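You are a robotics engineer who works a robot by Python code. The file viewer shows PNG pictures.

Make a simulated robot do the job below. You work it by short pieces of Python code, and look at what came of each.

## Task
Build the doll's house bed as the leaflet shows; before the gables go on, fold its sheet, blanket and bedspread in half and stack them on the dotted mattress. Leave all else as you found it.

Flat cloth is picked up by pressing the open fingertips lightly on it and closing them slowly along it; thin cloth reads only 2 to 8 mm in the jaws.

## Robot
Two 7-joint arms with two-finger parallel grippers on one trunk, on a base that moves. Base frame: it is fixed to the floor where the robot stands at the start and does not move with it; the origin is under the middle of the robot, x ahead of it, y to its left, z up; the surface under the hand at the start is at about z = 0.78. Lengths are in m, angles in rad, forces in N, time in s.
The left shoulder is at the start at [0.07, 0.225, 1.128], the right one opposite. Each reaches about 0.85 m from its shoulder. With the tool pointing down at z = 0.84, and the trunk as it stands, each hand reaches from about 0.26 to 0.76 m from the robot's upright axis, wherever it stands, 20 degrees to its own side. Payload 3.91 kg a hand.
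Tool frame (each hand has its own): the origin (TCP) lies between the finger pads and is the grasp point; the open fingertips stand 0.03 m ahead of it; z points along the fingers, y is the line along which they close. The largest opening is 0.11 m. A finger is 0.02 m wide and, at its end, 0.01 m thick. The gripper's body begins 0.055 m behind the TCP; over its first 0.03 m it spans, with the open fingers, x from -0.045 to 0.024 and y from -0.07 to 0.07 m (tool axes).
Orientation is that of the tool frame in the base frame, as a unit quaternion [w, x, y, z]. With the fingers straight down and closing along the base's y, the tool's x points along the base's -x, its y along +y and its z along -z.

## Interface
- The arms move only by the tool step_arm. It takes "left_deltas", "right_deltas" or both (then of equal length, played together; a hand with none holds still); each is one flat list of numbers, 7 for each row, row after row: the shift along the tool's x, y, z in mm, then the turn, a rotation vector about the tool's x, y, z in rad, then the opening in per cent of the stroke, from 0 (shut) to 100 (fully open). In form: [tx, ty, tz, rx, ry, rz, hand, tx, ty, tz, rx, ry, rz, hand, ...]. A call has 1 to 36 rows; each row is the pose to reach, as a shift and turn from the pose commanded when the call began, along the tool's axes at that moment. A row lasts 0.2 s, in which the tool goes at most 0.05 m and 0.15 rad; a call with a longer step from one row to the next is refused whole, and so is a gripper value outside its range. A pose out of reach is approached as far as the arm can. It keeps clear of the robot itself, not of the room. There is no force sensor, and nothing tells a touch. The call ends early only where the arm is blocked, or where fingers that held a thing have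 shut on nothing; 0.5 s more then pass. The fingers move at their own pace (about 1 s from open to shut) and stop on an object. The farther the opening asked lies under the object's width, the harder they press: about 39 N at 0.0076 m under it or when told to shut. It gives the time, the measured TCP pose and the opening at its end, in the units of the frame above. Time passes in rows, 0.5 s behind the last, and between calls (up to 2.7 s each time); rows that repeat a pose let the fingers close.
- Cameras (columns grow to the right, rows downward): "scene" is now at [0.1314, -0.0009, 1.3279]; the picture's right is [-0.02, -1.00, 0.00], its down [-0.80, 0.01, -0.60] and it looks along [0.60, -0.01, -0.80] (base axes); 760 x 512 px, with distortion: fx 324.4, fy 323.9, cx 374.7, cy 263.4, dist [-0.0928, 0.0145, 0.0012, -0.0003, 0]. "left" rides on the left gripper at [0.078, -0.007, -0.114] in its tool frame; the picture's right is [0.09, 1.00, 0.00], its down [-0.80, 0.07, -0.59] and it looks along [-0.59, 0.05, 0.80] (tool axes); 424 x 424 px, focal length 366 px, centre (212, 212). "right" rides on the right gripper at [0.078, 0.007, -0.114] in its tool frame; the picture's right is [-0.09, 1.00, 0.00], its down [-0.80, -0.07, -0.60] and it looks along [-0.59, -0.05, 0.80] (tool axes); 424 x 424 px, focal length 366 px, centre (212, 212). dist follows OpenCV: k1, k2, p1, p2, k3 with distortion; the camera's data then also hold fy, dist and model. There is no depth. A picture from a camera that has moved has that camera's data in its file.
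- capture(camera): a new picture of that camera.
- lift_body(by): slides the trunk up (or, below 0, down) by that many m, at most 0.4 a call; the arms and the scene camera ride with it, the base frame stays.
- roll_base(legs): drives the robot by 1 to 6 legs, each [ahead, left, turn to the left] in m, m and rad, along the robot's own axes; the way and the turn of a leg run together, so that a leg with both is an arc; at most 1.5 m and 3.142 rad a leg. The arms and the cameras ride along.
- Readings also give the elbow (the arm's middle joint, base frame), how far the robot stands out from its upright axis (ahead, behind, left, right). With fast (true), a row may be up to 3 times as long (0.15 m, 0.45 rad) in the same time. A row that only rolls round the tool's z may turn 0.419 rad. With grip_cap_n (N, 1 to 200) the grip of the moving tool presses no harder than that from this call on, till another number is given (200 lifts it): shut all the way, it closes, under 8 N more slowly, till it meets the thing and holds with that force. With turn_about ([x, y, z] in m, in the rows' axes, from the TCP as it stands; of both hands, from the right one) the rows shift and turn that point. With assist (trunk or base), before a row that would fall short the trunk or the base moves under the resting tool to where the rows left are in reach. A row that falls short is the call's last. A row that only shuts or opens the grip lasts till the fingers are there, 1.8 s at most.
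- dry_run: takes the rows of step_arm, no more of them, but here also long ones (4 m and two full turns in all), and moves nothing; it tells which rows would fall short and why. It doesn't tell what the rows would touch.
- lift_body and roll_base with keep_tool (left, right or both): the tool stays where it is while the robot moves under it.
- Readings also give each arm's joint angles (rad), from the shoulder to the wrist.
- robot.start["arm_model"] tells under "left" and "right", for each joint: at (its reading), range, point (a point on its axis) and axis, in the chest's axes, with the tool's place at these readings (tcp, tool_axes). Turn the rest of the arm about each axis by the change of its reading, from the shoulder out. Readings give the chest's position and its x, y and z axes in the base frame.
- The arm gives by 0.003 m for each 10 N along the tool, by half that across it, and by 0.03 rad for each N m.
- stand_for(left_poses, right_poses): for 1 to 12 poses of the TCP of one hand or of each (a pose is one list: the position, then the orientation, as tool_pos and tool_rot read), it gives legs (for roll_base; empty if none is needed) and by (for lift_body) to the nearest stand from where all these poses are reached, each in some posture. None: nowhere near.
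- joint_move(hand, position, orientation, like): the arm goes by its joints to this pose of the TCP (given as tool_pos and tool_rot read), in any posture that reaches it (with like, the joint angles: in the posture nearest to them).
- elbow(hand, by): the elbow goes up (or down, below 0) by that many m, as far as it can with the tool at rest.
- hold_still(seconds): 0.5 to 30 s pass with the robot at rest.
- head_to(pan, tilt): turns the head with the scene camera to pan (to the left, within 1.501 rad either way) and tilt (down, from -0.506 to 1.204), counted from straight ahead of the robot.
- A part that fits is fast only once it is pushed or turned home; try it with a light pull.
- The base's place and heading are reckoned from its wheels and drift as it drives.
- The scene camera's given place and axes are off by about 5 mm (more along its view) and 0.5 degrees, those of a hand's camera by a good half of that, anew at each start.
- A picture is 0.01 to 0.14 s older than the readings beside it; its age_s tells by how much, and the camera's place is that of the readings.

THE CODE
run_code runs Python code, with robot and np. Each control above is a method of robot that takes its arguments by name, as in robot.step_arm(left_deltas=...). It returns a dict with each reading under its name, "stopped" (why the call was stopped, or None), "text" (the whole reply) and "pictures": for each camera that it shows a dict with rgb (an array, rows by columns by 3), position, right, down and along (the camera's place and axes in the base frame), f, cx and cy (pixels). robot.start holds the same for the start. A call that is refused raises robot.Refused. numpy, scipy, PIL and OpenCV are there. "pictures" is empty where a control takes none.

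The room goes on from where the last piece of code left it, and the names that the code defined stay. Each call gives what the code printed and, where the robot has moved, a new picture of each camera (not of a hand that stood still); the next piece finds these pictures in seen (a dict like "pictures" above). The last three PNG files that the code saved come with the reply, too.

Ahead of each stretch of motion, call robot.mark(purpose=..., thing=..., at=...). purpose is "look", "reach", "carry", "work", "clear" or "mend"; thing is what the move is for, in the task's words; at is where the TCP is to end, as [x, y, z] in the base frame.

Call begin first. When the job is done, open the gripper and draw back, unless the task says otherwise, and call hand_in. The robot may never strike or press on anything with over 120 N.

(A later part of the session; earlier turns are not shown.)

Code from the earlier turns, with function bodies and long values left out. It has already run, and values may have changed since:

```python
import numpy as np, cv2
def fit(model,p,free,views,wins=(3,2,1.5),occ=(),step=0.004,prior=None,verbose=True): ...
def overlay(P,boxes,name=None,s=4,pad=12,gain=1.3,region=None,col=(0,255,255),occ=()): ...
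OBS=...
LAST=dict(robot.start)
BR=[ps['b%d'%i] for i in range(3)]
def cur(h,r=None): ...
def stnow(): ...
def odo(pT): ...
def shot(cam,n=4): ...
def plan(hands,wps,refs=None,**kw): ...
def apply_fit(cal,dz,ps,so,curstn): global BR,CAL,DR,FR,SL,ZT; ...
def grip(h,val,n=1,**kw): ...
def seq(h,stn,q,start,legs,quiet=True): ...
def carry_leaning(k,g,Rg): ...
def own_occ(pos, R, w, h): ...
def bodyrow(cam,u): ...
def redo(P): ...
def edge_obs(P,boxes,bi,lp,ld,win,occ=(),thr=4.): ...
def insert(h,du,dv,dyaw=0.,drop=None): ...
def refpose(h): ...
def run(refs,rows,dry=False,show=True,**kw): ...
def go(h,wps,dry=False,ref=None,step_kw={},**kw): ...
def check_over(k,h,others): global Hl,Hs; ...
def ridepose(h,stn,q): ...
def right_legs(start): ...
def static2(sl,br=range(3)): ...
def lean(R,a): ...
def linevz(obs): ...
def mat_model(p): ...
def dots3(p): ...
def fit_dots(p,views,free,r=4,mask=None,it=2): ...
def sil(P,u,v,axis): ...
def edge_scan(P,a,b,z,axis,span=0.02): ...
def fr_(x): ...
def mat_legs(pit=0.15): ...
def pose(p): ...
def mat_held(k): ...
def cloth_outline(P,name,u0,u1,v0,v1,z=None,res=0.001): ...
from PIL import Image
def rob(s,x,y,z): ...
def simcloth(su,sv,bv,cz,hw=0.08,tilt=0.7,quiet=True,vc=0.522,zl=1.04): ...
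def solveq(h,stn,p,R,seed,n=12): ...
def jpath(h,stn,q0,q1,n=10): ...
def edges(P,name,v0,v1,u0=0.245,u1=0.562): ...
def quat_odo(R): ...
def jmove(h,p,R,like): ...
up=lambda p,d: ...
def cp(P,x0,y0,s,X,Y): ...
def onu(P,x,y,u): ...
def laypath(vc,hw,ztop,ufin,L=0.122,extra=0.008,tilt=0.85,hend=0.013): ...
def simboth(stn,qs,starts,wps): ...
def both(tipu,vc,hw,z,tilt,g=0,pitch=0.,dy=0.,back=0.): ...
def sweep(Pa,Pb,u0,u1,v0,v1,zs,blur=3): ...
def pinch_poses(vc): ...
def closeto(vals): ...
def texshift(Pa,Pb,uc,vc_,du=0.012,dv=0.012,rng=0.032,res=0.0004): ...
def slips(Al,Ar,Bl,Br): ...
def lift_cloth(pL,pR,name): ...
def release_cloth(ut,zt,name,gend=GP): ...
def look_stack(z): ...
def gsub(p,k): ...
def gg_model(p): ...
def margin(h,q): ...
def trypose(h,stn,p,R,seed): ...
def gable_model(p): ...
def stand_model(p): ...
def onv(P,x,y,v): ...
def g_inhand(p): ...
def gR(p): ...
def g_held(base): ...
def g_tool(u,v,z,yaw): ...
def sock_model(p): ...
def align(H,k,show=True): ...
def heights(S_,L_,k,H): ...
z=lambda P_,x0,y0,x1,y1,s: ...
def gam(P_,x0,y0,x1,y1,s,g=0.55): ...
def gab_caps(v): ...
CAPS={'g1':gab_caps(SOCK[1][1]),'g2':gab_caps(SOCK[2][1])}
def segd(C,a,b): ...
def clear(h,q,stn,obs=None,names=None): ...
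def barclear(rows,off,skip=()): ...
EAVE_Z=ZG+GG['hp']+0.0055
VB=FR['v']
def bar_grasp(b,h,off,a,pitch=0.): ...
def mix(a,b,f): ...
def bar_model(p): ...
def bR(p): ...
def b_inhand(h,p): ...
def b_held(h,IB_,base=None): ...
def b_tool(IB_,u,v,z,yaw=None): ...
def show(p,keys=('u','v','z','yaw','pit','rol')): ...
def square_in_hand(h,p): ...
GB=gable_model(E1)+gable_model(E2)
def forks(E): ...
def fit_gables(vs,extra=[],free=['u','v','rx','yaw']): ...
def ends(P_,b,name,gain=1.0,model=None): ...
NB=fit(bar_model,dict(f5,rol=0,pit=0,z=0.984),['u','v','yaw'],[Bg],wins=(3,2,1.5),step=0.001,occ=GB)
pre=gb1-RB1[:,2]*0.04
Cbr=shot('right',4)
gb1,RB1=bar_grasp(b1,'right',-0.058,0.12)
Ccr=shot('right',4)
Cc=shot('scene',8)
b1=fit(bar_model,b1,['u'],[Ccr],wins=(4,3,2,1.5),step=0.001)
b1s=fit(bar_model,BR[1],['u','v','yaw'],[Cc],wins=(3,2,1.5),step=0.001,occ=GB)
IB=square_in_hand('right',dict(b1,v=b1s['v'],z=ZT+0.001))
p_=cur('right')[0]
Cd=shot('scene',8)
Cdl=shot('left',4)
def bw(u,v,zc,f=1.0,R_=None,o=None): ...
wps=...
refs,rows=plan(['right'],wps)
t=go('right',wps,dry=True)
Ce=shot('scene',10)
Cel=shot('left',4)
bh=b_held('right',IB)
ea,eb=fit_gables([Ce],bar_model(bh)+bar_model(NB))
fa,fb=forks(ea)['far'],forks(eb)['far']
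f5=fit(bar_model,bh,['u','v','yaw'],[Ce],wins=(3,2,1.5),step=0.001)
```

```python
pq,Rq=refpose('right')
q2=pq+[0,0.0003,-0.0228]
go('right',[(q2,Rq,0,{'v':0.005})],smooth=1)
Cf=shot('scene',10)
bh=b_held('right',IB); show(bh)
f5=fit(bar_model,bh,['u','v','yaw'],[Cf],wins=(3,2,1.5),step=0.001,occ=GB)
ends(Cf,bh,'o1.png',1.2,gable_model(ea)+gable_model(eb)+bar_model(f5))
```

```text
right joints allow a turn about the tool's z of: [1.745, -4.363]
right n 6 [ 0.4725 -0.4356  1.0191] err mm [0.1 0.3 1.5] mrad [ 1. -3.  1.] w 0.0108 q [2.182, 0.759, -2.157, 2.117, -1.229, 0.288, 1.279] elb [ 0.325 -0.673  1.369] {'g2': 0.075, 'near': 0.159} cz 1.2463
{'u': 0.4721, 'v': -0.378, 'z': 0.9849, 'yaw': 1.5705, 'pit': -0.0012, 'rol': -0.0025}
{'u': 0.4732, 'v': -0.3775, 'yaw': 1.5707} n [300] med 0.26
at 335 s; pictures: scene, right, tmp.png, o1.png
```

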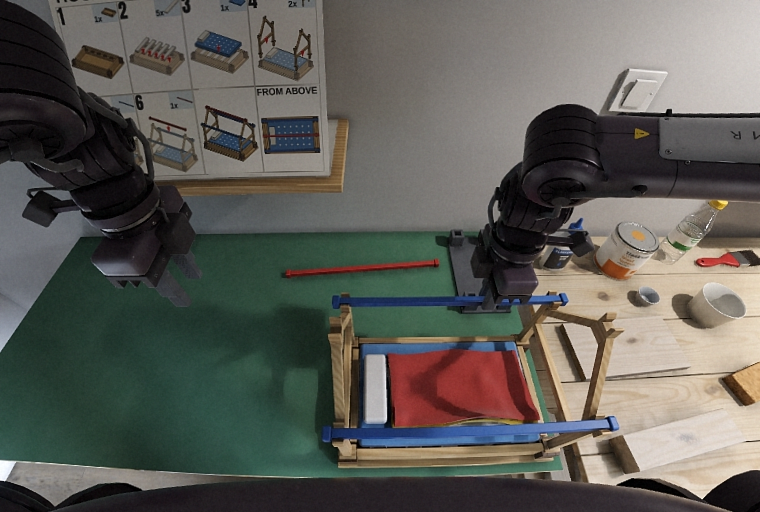

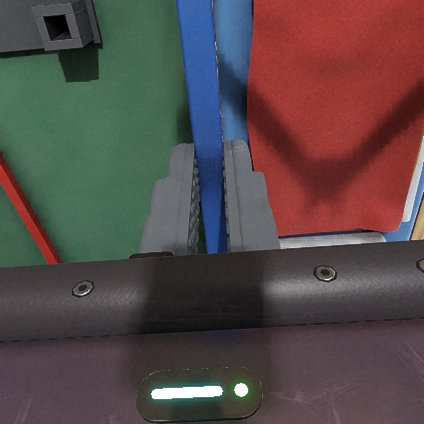

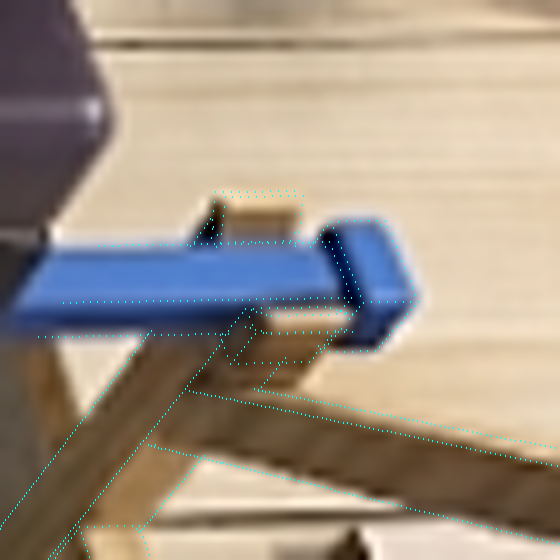

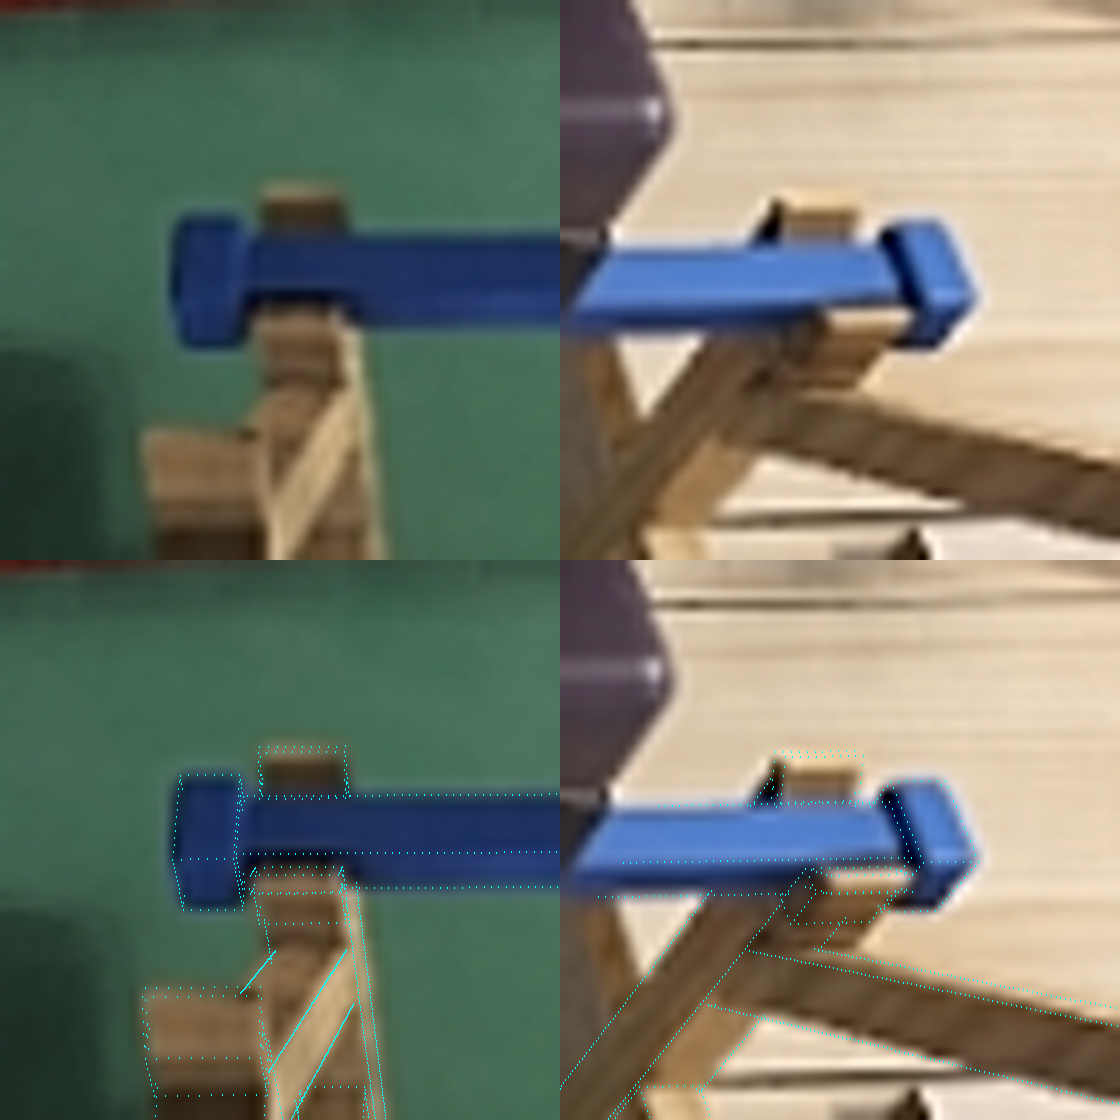

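```python
import inspect
print(OBS); print(CAPS)
CAPS['far']=[([0.4733,VB-0.195,0.992],[0.4733,VB+0.195,0.992],0.009)]
PS=shot('scene',3)
Image.fromarray(z(PS,0,0,760,512,2)).save('a.png')
```

```text
{'shelf': ([0.61, -0.197, 1.103], [0.84, 0.28, 1.17]), 'wall': ([0.835, -2, 0], [1.2, 2, 2]), 'table': ([0.235, -0.6, 0.76], [0.84, 0.66, 0.78]), 'bed': ([0.255, -0.573, 0.78], [0.494, -0.183, 0.885]), 'bench': ([0.12, -2, 0.6], [0.84, -0.6, 0.82]), 'leaf': ([0.648, -0.18, 1.17], [0.84, 0.26, 1.25]), 'leaf2': ([0.69, -0.18, 1.25], [0.84, 0.26, 1.4]), 'table2': ([-0.9, 0.66, 0.7], [0.25, 1.3, 0.8]), 'stand': ([0.565, -0.575, 0.78], [0.81, -0.452, 0.825])}
{'g1': [([np.float64(0.2729318916648883), np.float64(-0.20240478893126118), 0.8325], [np.float64(0.2729318916648883), np.float64(-0.20240478893126118), 0.9905], 0.016), ([np.float64(0.2729318916648883), np.float64(-0.20240478893126118), 0.9505], [np.float64(0.3729318916648883), np.float64(-0.20240478893126118), 1.0825], 0.009), ([np.float64(0.47293189166488836), np.float64(-0.20240478893126118), 0.8325], [np.float64(0.47293189166488836), np.float64(-0.20240478893126118), 0.9905], 0.016), ([np.float64(0.47293189166488836), np.float64(-0.20240478893126118), 0.9505], [np.float64(0.3729318916648883), np.float64(-0.20240478893126118), 1.0825], 0.009), ([np.float64(0.3729318916648883), np.float64(-0.20240478893126118), 1.0625], [np.float64(0.3729318916648883), np.float64(-0.20240478893126118), 1.0895000000000001], 0.018), ([np.float64(0.2729318916648883), np.float64(-0.20240478893126118), 0.9125], [np.float64(0.47293189166488836), np.float64(-0.20240478893126118), 0.9125], 0.009)], 'g2': [([np.float64(0.2729318916648883), np.float64(-0.5524047889312611), 0.8325], [np.float64(0.2729318916648883), np.float64(-0.5524047889312611),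 0.9905], 0.016), ([np.float64(0.2729318916648883), np.float64(-0.5524047889312611), 0.9505], [np.float64(0.3729318916648883), np.float64(-0.5524047889312611), 1.0825], 0.009), ([np.float64(0.47293189166488836), np.float64(-0.5524047889312611), 0.8325], [np.float64(0.47293189166488836), np.float64(-0.5524047889312611), 0.9905], 0.016), ([np.float64(0.47293189166488836), np.float64(-0.5524047889312611), 0.9505], [np.float64(0.3729318916648883), np.float64(-0.5524047889312611), 1.0825], 0.009), ([np.float64(0.3729318916648883), np.float64(-0.5524047889312611), 1.0625], [np.float64(0.3729318916648883), np.float64(-0.5524047889312611), 1.0895000000000001], 0.018), ([np.float64(0.2729318916648883), np.float64(-0.5524047889312611), 0.9125], [np.float64(0.47293189166488836), np.float64(-0.5524047889312611), 0.9125], 0.009)], 'near': [([0.2727, np.float64(-0.5724047889312611), 0.992], [0.2727, np.float64(-0.18240478893126116), 0.992], 0.009)]}
at 335 s; pictures: a.png
```

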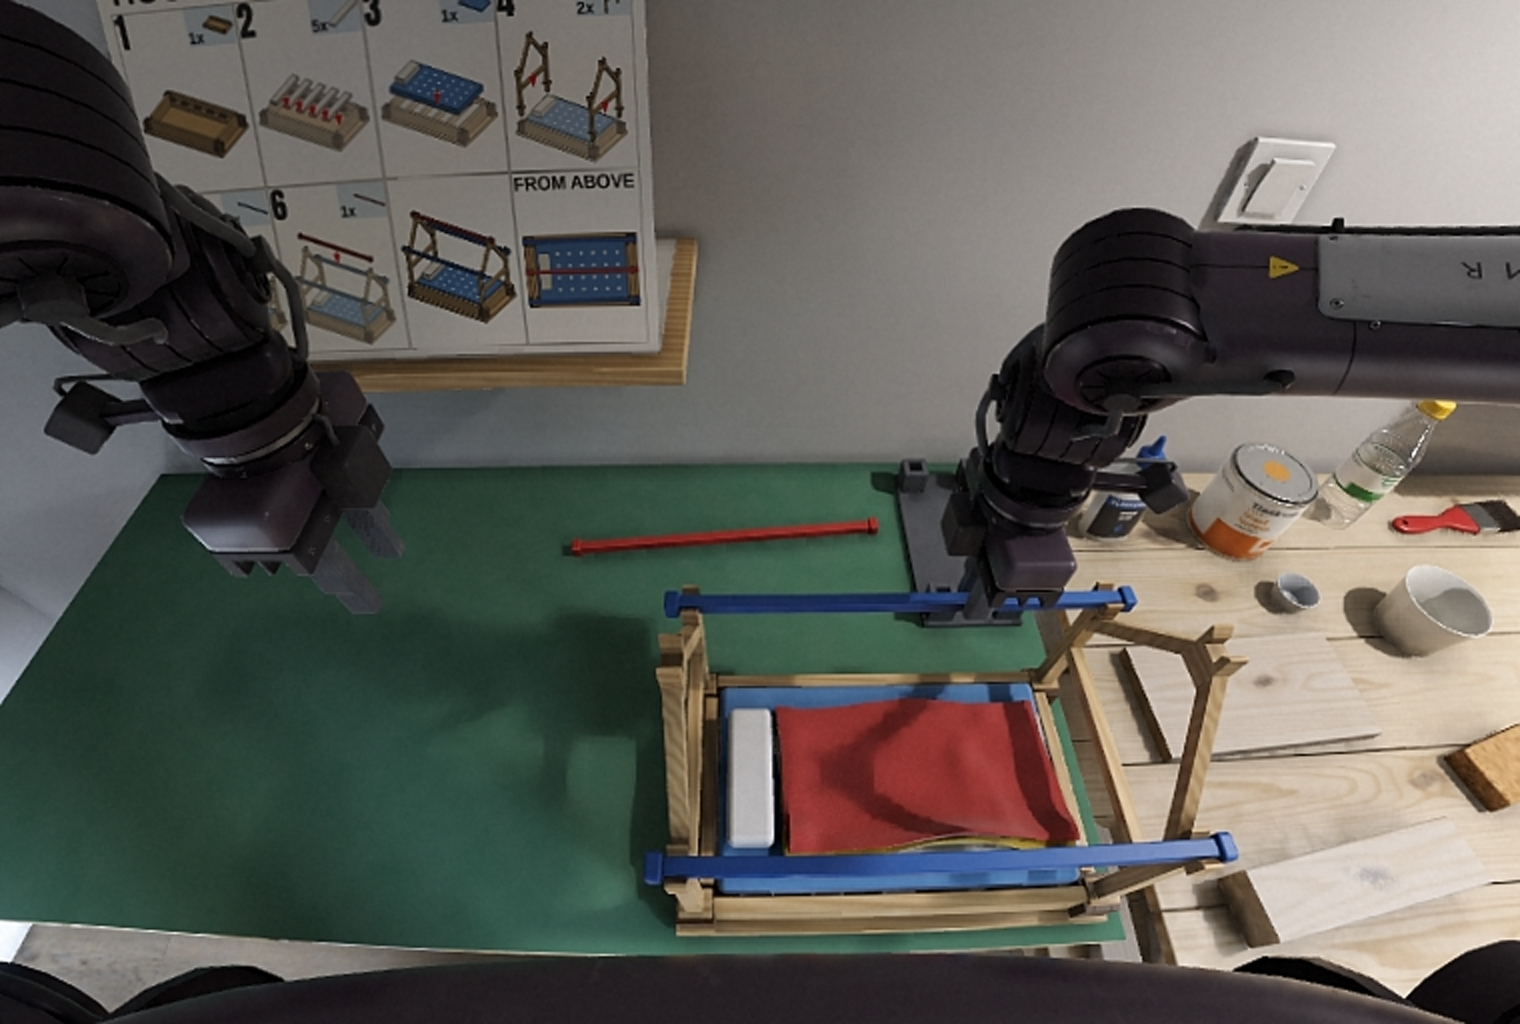

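```python
bred=dict(BR[2],u=0.6968,v=-0.221,yaw=1.6525)
stn_=stnow(); qn=np.array(LAST['right_joint angles']); print(stn_,qn)
pz=q2+[0,0,0.0012]
for off_,a_ in [(-0.06,0.15),(-0.06,0.2),(-0.06,0.25),(-0.06,0.3),(-0.06,0.35),(-0.08,0.25)]:
    pg_,Rg_=bar_grasp(bred,'right',off_,a_)
    w1=[(pz,Rq,28,{'t':2}),(pz,Rq,30,{'t':1}),(pz+[0,0,0.03],Rq,30,{'v':0.02}),(pz+[0.015,0.005,0.05],Rq,30),([0.59,-0.35,1.05],mix(Rq,Rg_,0.6),26),(pg_-0.11*Rg_[:,2],Rg_,25),(pg_-0.04*Rg_[:,2],Rg_,25,{'v':0.03})]
    print(off_,a_,pg_)
    CAPS_s=CAPS.pop('far')
    q_,st_=seq('right',stn_,qn,(q2,Rq),[w1[:4]])
    CAPS['far']=CAPS_s
    q_,st_=seq('right',stn_,q_,st_,[w1[4:],[(pg_,Rg_,25)]])
```

```text
(np.float64(0.061335153415893975), np.float64(-0.25238614787853786), np.float64(0.0002534714589664793), np.float64(1.2463)) [ 2.182  0.759 -2.157  2.117 -1.229  0.288  1.279]
-0.06 0.15 [ 0.6976 -0.2811  0.8159]
  n 8 end [ 2.37  0.66 -2.26  2.05 -1.17  0.48  1.27] maxe 0.000 elb [ 0.25 -0.4   0.17] {'g2': 0.075, 'near': 0.159, 'g1': 0.178}
  n 12 end [ 1.53 -0.09 -2.19  0.74 -1.    0.29  0.89] maxe 0.000 elb [ 0.36 -0.18 -0.02] {'shelf': 0.03, 'leaf': 0.054, 'wall': 0.096}
  n 3 end [ 1.38 -0.18 -2.2   0.48 -0.98  0.32  0.79] maxe 0.000 elb [ 0.35 -0.15 -0.06] {'shelf': 0.029, 'leaf': 0.07, 'table': 0.083}
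-0.06 0.2 [ 0.6961 -0.2813  0.8164]
  n 8 end [ 2.37  0.66 -2.26  2.05 -1.17  0.48  1.27] maxe 0.000 elb [ 0.25 -0.4   0.17] {'g2': 0.075, 'near': 0.159, 'g1': 0.178}
  n 12 end [ 1.56 -0.03 -2.19  0.87 -0.95  0.21  0.96] maxe 0.000 elb [ 0.37 -0.2  -0.01] {'shelf': 0.035, 'leaf': 0.063, 'far': 0.097}
  n 3 end [ 1.42 -0.1  -2.18  0.66 -0.93  0.21  0.86] maxe 0.000 elb [ 0.36 -0.18 -0.05] {'shelf': 0.035, 'leaf': 0.076, 'table': 0.08}
-0.06 0.25 [ 0.6946 -0.2814  0.8168]
  n 8 end [ 2.37  0.66 -2.26  2.05 -1.17  0.48  1.27] maxe 0.000 elb [ 0.25 -0.4   0.17] {'g2': 0.075, 'near': 0.159, 'g1': 0.178}
  n 12 end [ 1.58  0.01 -2.19  0.98 -0.9   0.13  1.01] maxe 0.000 elb [ 0.37 -0.21 -0.01] {'shelf': 0.04, 'leaf': 0.072, 'far': 0.091}
  n 3 end [ 1.45 -0.05 -2.18  0.78 -0.88  0.13  0.91] maxe 0.000 elb [ 0.36 -0.19 -0.05] {'shelf': 0.04, 'table': 0.078, 'leaf': 0.083}
-0.06 0.3 [ 0.6929 -0.2815  0.8172]
  n 8 end [ 2.37  0.66 -2.26  2.05 -1.17  0.48  1.27] maxe 0.000 elb [ 0.25 -0.4   0.17] {'g2': 0.075, 'near': 0.159, 'g1': 0.178}
  n 12 end [ 1.59  0.05 -2.19  1.06 -0.87  0.05  1.04] maxe 0.000 elb [ 0.37 -0.22 -0.  ] {'shelf': 0.045, 'leaf': 0.081, 'far': 0.084}
  n 3 end [ 1.47 -0.01 -2.18  0.88 -0.84  0.05  0.95] maxe 0.000 elb [ 0.36 -0.21 -0.04] {'shelf': 0.044, 'table': 0.075, 'g2': 0.08}
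-0.06 0.35 [ 0.6913 -0.2817  0.8175]
  n 8 end [ 2.37  0.66 -2.26  2.05 -1.17  0.48  1.27] maxe 0.000 elb [ 0.25 -0.4   0.17] {'g2': 0.075, 'near': 0.159, 'g1': 0.178}
  n 12 end [ 1.6   0.08 -2.19  1.14 -0.84 -0.03  1.07] maxe 0.000 elb [ 0.37 -0.23 -0.  ] {'shelf': 0.051, 'far': 0.076, 'leaf': 0.091}
  n 3 end [ 1.48  0.02 -2.18  0.96 -0.81 -0.03  0.98] maxe 0.000 elb [ 0.36 -0.22 -0.04] {'shelf': 0.05, 'table': 0.072, 'g2': 0.077}
-0.08 0.25 [ 0.6962 -0.3013  0.8168]
  n 8 end [ 2.37  0.66 -2.26  2.05 -1.17  0.48  1.27] maxe 0.000 elb [ 0.25 -0.4   0.17] {'g2': 0.075, 'near': 0.159, 'g1': 0.178}
  n 12 end [ 1.59  0.07 -2.19  1.02 -0.89  0.12  0.98] maxe 0.000 elb [ 0.37 -0.23 -0.01] {'shelf': 0.06, 'leaf': 0.089, 'far': 0.092}
  n 3 end [ 1.47  0.   -2.18  0.83 -0.87  0.12  0.9 ] maxe 0.000 elb [ 0.36 -0.21 -0.04] {'shelf': 0.06, 'g2': 0.077, 'table': 0.078}
at 335 s; pictures: none, as the robot has not moved
```

```python
pg_,Rg_=bar_grasp(bred,'right',-0.07,0.22)
wa=[(pz,Rq,28,{'t':2}),(pz,Rq,30,{'t':1}),(pz+[0,0,0.03],Rq,30,{'v':0.02}),(pz+[0.012,0.004,0.045],Rq,30,{'v':0.03})]
wb=[([0.58,-0.36,1.055],mix(Rq,Rg_,0.6),26),(pg_-0.11*Rg_[:,2],Rg_,25),(pg_-0.04*Rg_[:,2],Rg_,25,{'v':0.03})]
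refs_,rows_=plan(['right'],wa+wb,{'right':(q2,Rq)})
for r_ in rows_['right']: print(r_[0].round(4),round(r_[2],1))
print(go('right',wa+wb,dry=True,ref={'right':(q2,Rq)})['text'][:400])
```

```text
[ 0.4723 -0.4358  1.0178] 13.8
[ 0.4723 -0.4358  1.0182] 27.7
[ 0.4723 -0.4358  1.0186] 29.9
[ 0.4723 -0.4358  1.024 ] 30.0
[ 0.4736 -0.4354  1.0382] 30.0
[ 0.4847 -0.4293  1.0546] 29.0
[ 0.5095 -0.4128  1.0609] 27.6
[ 0.5407 -0.3895  1.0586] 26.3
[ 0.5704 -0.3673  1.0512] 25.8
[ 0.5955 -0.3488  1.0318] 25.6
[ 0.6169 -0.3334  1.0027] 25.4
[ 0.6379 -0.3182  0.9729] 25.1
[ 0.6582 -0.3037  0.9431] 25.0
[ 0.6728 -0.2949  0.9136] 25.0
[ 0.6812 -0.2925  0.8846] 25.0
[ 0.6858 -0.2921  0.8637] 25.0
[ 0.6876 -0.292   0.8556] 25.0
Traceback (most recent call last):
  File "code179", line 7, in <module>
    print(go('right',wa+wb,dry=True,ref={'right':(q2,Rq)})['text'][:400])
          ~~~~~~~~~~~~~~~~~~~~~~~~~~~~~~~~~~~~~~~~~~~~~~~~^^^^^^^^
TypeError: string indices must be integers, not 'str'
at 335 s; pictures: scene
```

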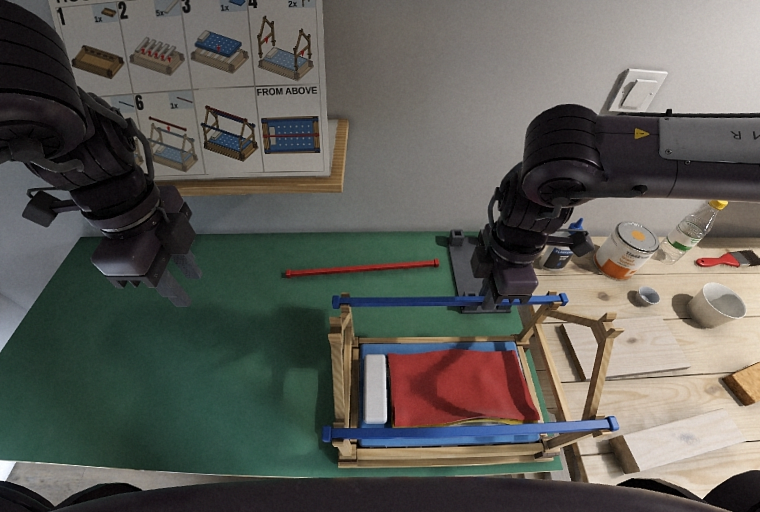

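```python
print(go('right',wa+wb,dry=True,ref={'right':(q2,Rq)})[:500])
robot.mark(purpose='clear',thing='far blue bar',at=odo(wa[-1][0]))
r=go('right',wa,ref={'right':(q2,Rq)})
print(r['stopped'],cur('right')[0],LAST['right_grip_width'])
if not r['stopped']:
    robot.mark(purpose='reach',thing='red ridge bar',at=odo(pg_))
    r=go('right',wb)
    print(r['stopped'],cur('right')[0],LAST['right_grip_width'],LAST['right_joint angles'],stnow())
```

```text
every row is in reach
right joints allow a turn about the tool's z of: [1.745, -4.363]
right n 8 [ 0.4845 -0.4313  1.0643] err mm [0.2 0.6 0.5] mrad [-2.  1.  1.] w 0.032 q [2.276, 0.728, -2.124, 2.066, -1.286, 0.419, 1.255] elb [ 0.317 -0.664  1.39 ] {'g2': 0.104, 'far': 0.119} cz 1.2451
None [ 0.4845 -0.4313  1.0643] 0.032
right joints allow a turn about the tool's z of: [4.712, -4.189]
right n 12 [ 0.688  -0.2908  0.8565] err mm [0.4 1.2 0.9] mrad [ 3. -3.  2.] w 0.0288 q [1.607, 0.019, -2.227, 0.99, -0.888, 0.183, 1.018] elb [ 0.432 -0.468  1.246] {'shelf': 0.046, 'leaf': 0.081} cz 1.2463
None [ 0.688  -0.2908  0.8565] 0.0288 [1.607, 0.019, -2.227, 0.99, -0.888, 0.183, 1.018] (np.float64(0.06244327045843391), np.float64(-0.25121479113525574), np.float64(0.0002534714589664793), np.float64(1.2463))
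at 341 s; pictures: scene, right
```

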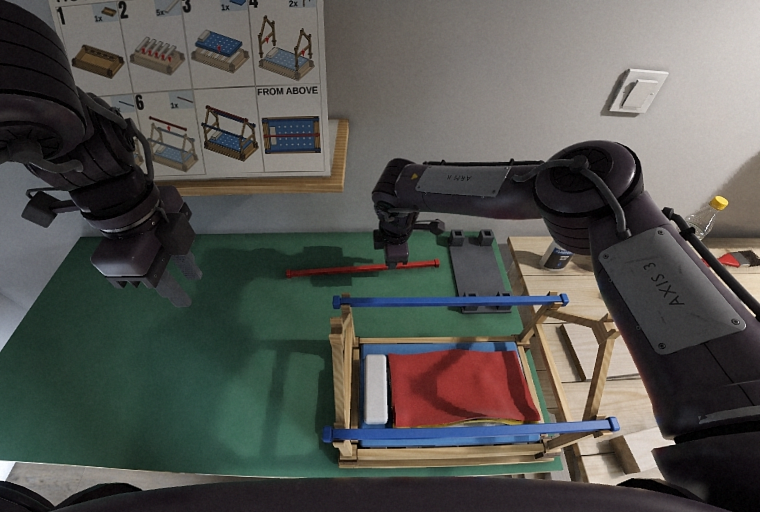

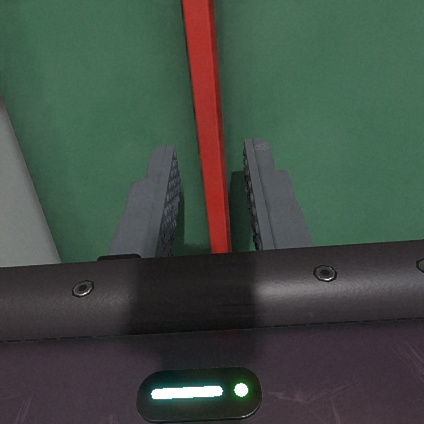

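```python
PS=shot('scene',4); PR=shot('right',4)
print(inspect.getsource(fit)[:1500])
bS=fit(bar_model,bred,['u','v','yaw'],[PS],wins=(4,3,2,1.5),step=0.002)
bH=fit(bar_model,bred,['u','yaw'],[PR],wins=(10,6,3,2),step=0.003)
print(bS,bH)
overlay(PR,bar_model(bH),name='a.png',s=2)
ends(PS,bS,'b.png',1.3,bar_model(bS))
FBm=fit(bar_model,dict(NB,u=0.4733,v=VB),['u','v','yaw'],[PS],wins=(3,2,1.5),step=0.002,occ=GB); print(FBm)
ends(PS,FBm,'c.png',1.3,bar_model(FBm))
```

```text
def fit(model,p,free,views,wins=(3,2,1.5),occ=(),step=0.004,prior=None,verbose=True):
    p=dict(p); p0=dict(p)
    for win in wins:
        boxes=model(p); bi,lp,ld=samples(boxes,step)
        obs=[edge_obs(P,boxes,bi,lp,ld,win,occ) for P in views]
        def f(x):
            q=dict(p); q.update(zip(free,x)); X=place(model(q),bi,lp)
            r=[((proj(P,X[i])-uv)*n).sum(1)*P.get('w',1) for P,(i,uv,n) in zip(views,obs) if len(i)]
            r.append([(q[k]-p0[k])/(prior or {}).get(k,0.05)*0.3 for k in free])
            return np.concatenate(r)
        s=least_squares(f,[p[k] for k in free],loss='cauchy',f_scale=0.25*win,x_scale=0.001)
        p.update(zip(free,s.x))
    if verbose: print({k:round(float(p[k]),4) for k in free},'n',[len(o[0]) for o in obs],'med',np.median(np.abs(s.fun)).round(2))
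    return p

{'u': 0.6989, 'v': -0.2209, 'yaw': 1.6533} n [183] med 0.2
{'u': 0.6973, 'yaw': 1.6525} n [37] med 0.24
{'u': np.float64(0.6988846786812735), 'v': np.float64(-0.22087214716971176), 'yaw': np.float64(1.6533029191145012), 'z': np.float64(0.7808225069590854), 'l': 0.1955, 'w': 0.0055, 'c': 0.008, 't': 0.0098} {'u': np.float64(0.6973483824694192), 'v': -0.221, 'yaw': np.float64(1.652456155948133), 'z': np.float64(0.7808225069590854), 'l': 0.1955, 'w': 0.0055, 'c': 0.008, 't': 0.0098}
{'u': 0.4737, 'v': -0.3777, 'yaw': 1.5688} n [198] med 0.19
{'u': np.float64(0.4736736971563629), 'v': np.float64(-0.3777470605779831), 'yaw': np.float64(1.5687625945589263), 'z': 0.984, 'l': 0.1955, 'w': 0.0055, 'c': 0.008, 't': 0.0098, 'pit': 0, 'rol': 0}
at 341 s; pictures: b.png, tmp.png, c.png
```

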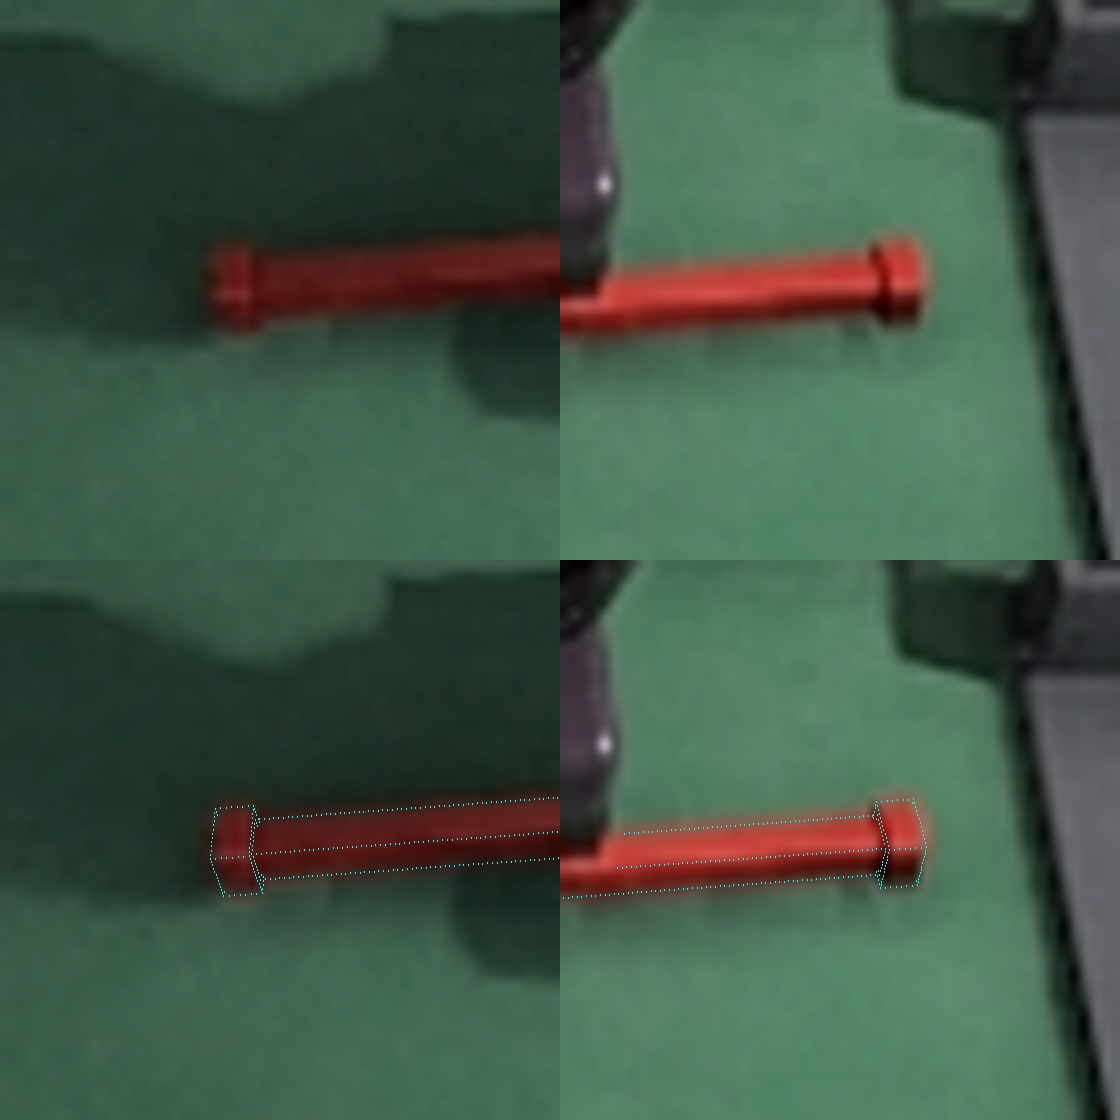

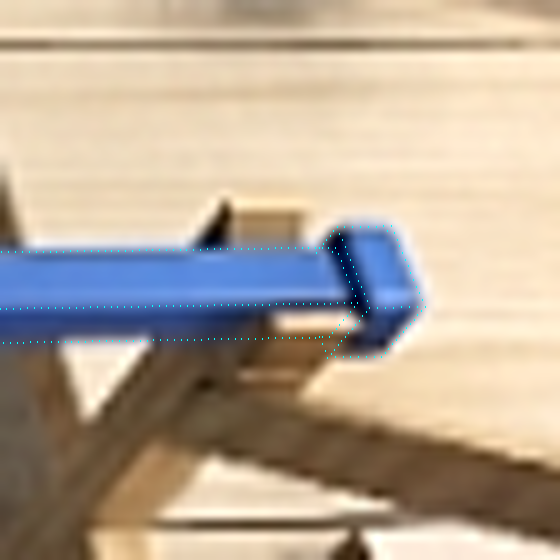

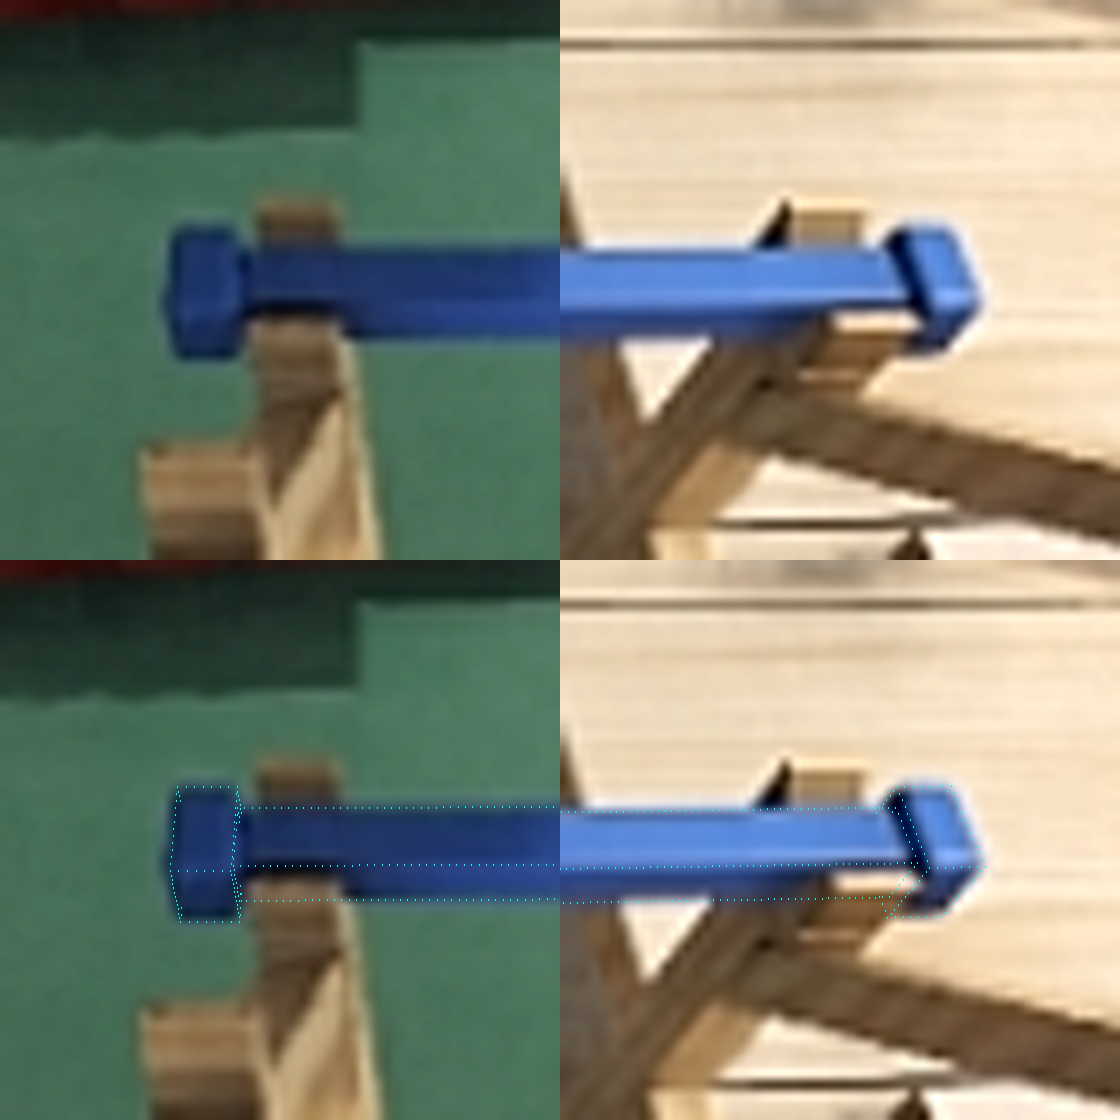

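```python
bred=dict(bH,v=-0.2209)
pg_,Rg_=bar_grasp(bred,'right',-0.07,0.22)
print(pg_, go('right',[(pg_,Rg_,23,{'v':0.02})],dry=True)[:300])
```

```text
[ 0.6969 -0.2912  0.8166] every row is in reach
at 341 s; pictures: scene
```

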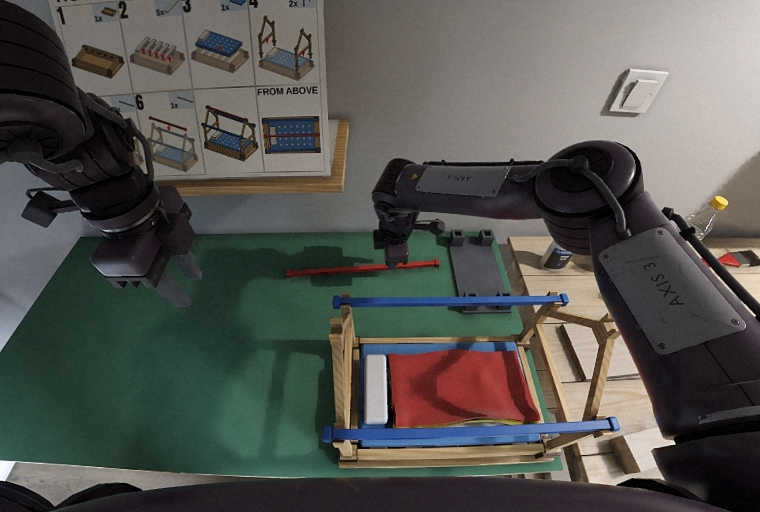

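```python
robot.mark(purpose='reach',thing='red ridge bar',at=odo(pg_))
r=go('right',[(pg_,Rg_,23,{'v':0.02})])
if not r['stopped']:
    r=grip('right',0)
    print(r['stopped'])
    IB=square_in_hand('right',dict(bred,z=ZT+0.001)); print(IB)
    PS=shot('scene',3); PR=shot('right',3)
    bh=b_held('right',IB); print(bh)
    overlay(PR,bar_model(bh),name='a.png',s=2); ends(PS,bh,'b.png',1.3,bar_model(bh))
```

```text
right joints allow a turn about the tool's z of: [4.538, -4.189]
right n 5 [ 0.6971 -0.2915  0.8157] err mm [ 0.2 -0.3 -0.9] mrad [0. 0. 1.] w 0.0256 q [1.473, -0.031, -2.194, 0.796, -0.887, 0.168, 0.909] elb [ 0.428 -0.452  1.204] {'shelf': 0.051, 'table': 0.083} cz 1.2448
right w 0.0108 [ 0.6972 -0.2913  0.8169]
None
(array([[-1.    ,  0.    , -0.0006],
       [ 0.    ,  1.    ,  0.    ],
       [ 0.0006,  0.    , -1.    ]]), array([-0.0701,  0.0001,  0.0277]))
{'u': np.float64(0.6973483824694192), 'v': np.float64(-0.22090000000000004), 'yaw': np.float64(1.6538231797511425), 'z': np.float64(0.7818225069590854), 'l': 0.1955, 'w': 0.0055, 'c': 0.008, 't': 0.0098, 'pit': np.float64(0.00030536638576350583), 'rol': np.float64(-0.21977225734220251)}
at 343 s; pictures: scene, right, a.png, tmp.png, b.png
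```

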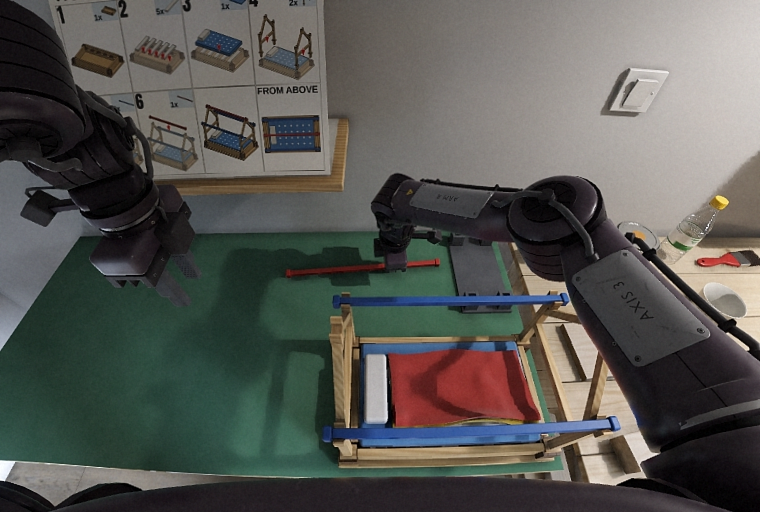

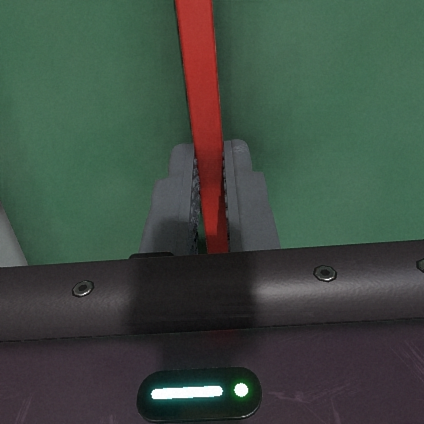

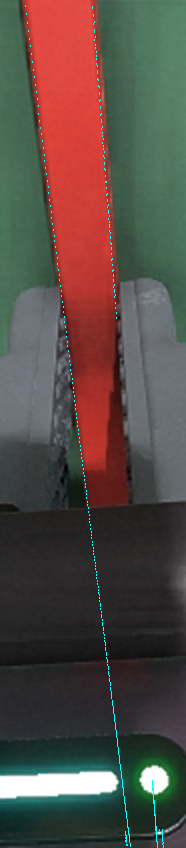

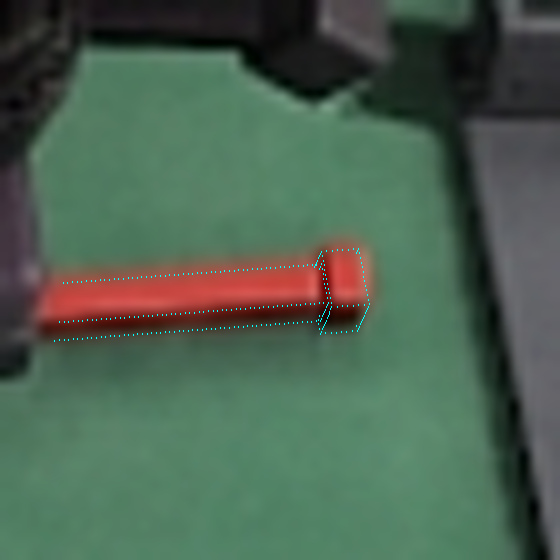

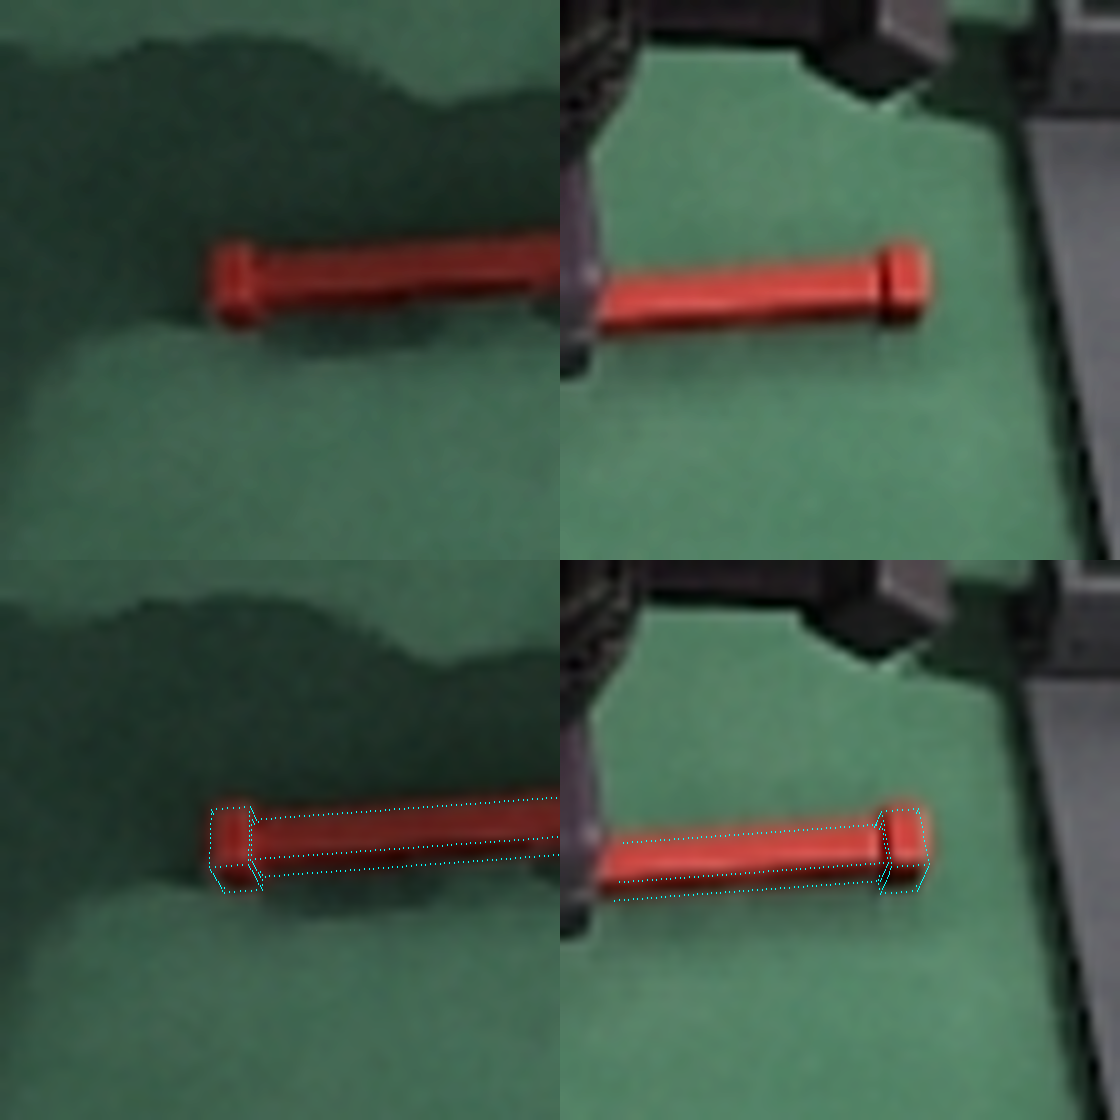

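```python
pc_,Rc_=refpose('right'); stn_=stnow(); qn=np.array(LAST['right_joint angles'])
wc=[(pc_+[-0.002,0,0.03],Rc_,0,{'v':0.02}),bw(0.635,-0.285,0.92,0.35,Rc_),bw(0.565,-0.355,1.04,0.8,Rc_),bw(0.535,-0.3775,1.12),bw(0.505,-0.3775,1.135,o={'v':0.03})]
CAPS['lh']=[([0.43,0.0,1.10],[0.43,0.0,1.35],0.085)]
q_,st_=seq('right',stn_,qn,(pc_,Rc_),[wc],False)
refs_,rows_=plan(['right'],wc); print(barclear(rows_['right'],IB))
CAPS.pop('lh')
for du in (0.10,0.125):
    s2=(stn_[0]-du,)+tuple(stn_[1:]); st2=ridepose('right',s2,q_); print(du,st2[0])
    seq('right',s2,q_,st2,[[bw(0.3715,-0.3775,1.115)],[bw(0.3715,-0.3775,1.0925)]])
print(go('right',wc,dry=True)[:400])
```

```text
0 [ 0.697 -0.291  0.822] [ 1.47 -0.04 -2.18  0.77 -0.91  0.17  0.89] e0.000 [ 0.36 -0.2  -0.04] {'shelf': 0.049, 'g2': 0.084}
2 [ 0.687 -0.3    0.859] [ 1.56  0.05 -2.13  0.95 -0.96  0.14  0.93] e0.000 [ 0.37 -0.22 -0.01] {'shelf': 0.056, 'leaf': 0.087}
4 [ 0.655 -0.334  0.913] [ 1.7   0.24 -2.07  1.25 -1.07  0.13  0.99] e0.000 [ 0.36 -0.28  0.03] {'shelf': 0.089, 'far': 0.101}
6 [ 0.622 -0.368  0.97 ] [ 1.87  0.39 -2.08  1.49 -1.13  0.21  1.05] e0.000 [ 0.34 -0.32  0.08] {'far': 0.083, 'shelf': 0.133}
8 [ 0.588 -0.402  1.027] [ 2.09  0.49 -2.16  1.67 -1.16  0.35  1.1 ] e0.000 [ 0.31 -0.35  0.13] {'far': 0.097, 'g2': 0.153}
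10 [ 0.558 -0.43   1.088] [ 2.31  0.56 -2.25  1.78 -1.2   0.53  1.1 ] e0.000 [ 0.27 -0.37  0.17] {'far': 0.144, 'g2': 0.157}
12 [ 0.528 -0.446  1.146] [ 2.53  0.58 -2.31  1.84 -1.25  0.7   1.08] e0.000 [ 0.23 -0.38  0.2 ] {'g2': 0.16, 'far': 0.199}
14 [ 0.505 -0.448  1.163] [ 2.61  0.6  -2.33  1.92 -1.26  0.74  1.11] e0.000 [ 0.21 -0.38  0.21] {'g2': 0.159, 'far': 0.214}
{'table': 0.006, 'stand': 0.019, 'shelf': 0.058, 'g1': 0.079}
0.1 [ 0.4051 -0.4477  1.1626]
  n 3 end [ 2.63  0.69 -2.3   2.07 -1.25  0.68  1.2 ] maxe 0.000 elb [ 0.2  -0.41  0.2 ] {'g2': 0.127, 'near': 0.203, 'far': 0.203}
  n 3 end [ 2.58  0.7  -2.31  2.1  -1.22  0.62  1.23] maxe 0.000 elb [ 0.2  -0.41  0.19] {'g2': 0.11, 'near': 0.181, 'far': 0.182}
0.125 [ 0.3801 -0.4477  1.1626]
  n 3 end [ 2.59  0.64 -2.32  1.98 -1.23  0.69  1.15] maxe 0.000 elb [ 0.21 -0.39  0.21] {'g2': 0.127, 'near': 0.203, 'far': 0.203}
  n 3 end [ 2.53  0.66 -2.32  2.   -1.21  0.63  1.18] maxe 0.000 elb [ 0.22 -0.4   0.2 ] {'g2': 0.11, 'near': 0.181, 'far': 0.182}
every row is in reach
at 343 s; pictures: scene
```

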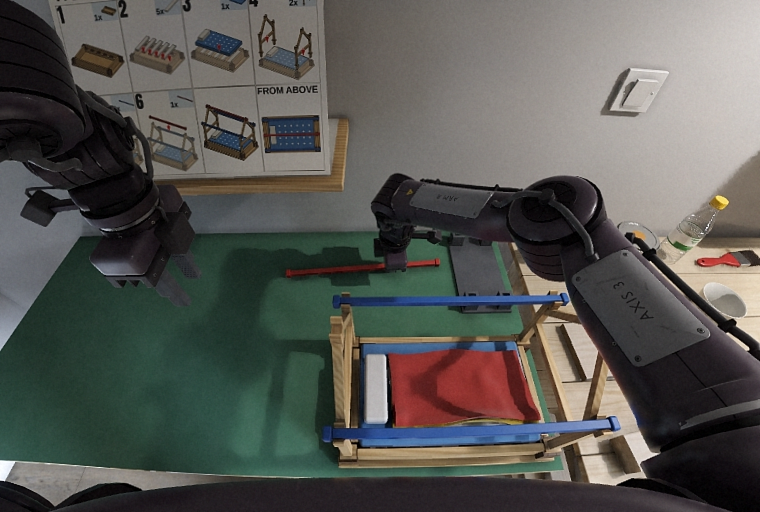

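```python
wc[0]=(pc_+[-0.004,0,0.05],Rc_,0,{'v':0.025})
refs_,rows_=plan(['right'],wc); print(barclear(rows_['right'],IB))
t=go('right',wc,dry=True); print(t[:200])
if 'every row' in t:
    robot.mark(purpose='carry',thing='red ridge bar',at=odo(b_tool(IB,0.3715,-0.3775,1.0925)[0]))
    r=go('right',wc); print(r['stopped'])
    PS=shot('scene',3); PR=shot('right',3)
    bh=b_held('right',IB); print(bh)
    bS=fit(bar_model,bh,['u','v','yaw'],[PS],wins=(4,3,2,1.5),step=0.002)
    ends(PS,bh,'b.png',1.3,bar_model(bh))
```

```text
{'table': 0.007, 'stand': 0.025, 'shelf': 0.058, 'g1': 0.079}
every row is in reach
right joints allow a turn about the tool's z of: [1.92, -4.189]
right n 15 [ 0.5045 -0.449   1.1617] err mm [-0.5 -1.4 -1. ] mrad [ 5. -3.  4.] w 0.0108 q [2.564, 0.656, -2.238, 1.925, -1.335, 0.696, 1.091] elb [ 0.277 -0.648  1.447] {'g2': 0.157, 'far': 0.216} cz 1.2461
None
{'u': np.float64(0.504343160702858), 'v': np.float64(-0.37874692050971065), 'yaw': np.float64(1.5732795750153115), 'z': np.float64(1.1263279196234395), 'l': 0.1955, 'w': 0.0055, 'c': 0.008, 't': 0.0098, 'pit': np.float64(-0.004706413923156516), 'rol': np.float64(-0.0034878085314522522)}
{'u': 0.5056, 'v': -0.3794, 'yaw': 1.5728} n [195] med 0.25
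at 346 s; pictures: scene, right, tmp.png, b.png
```

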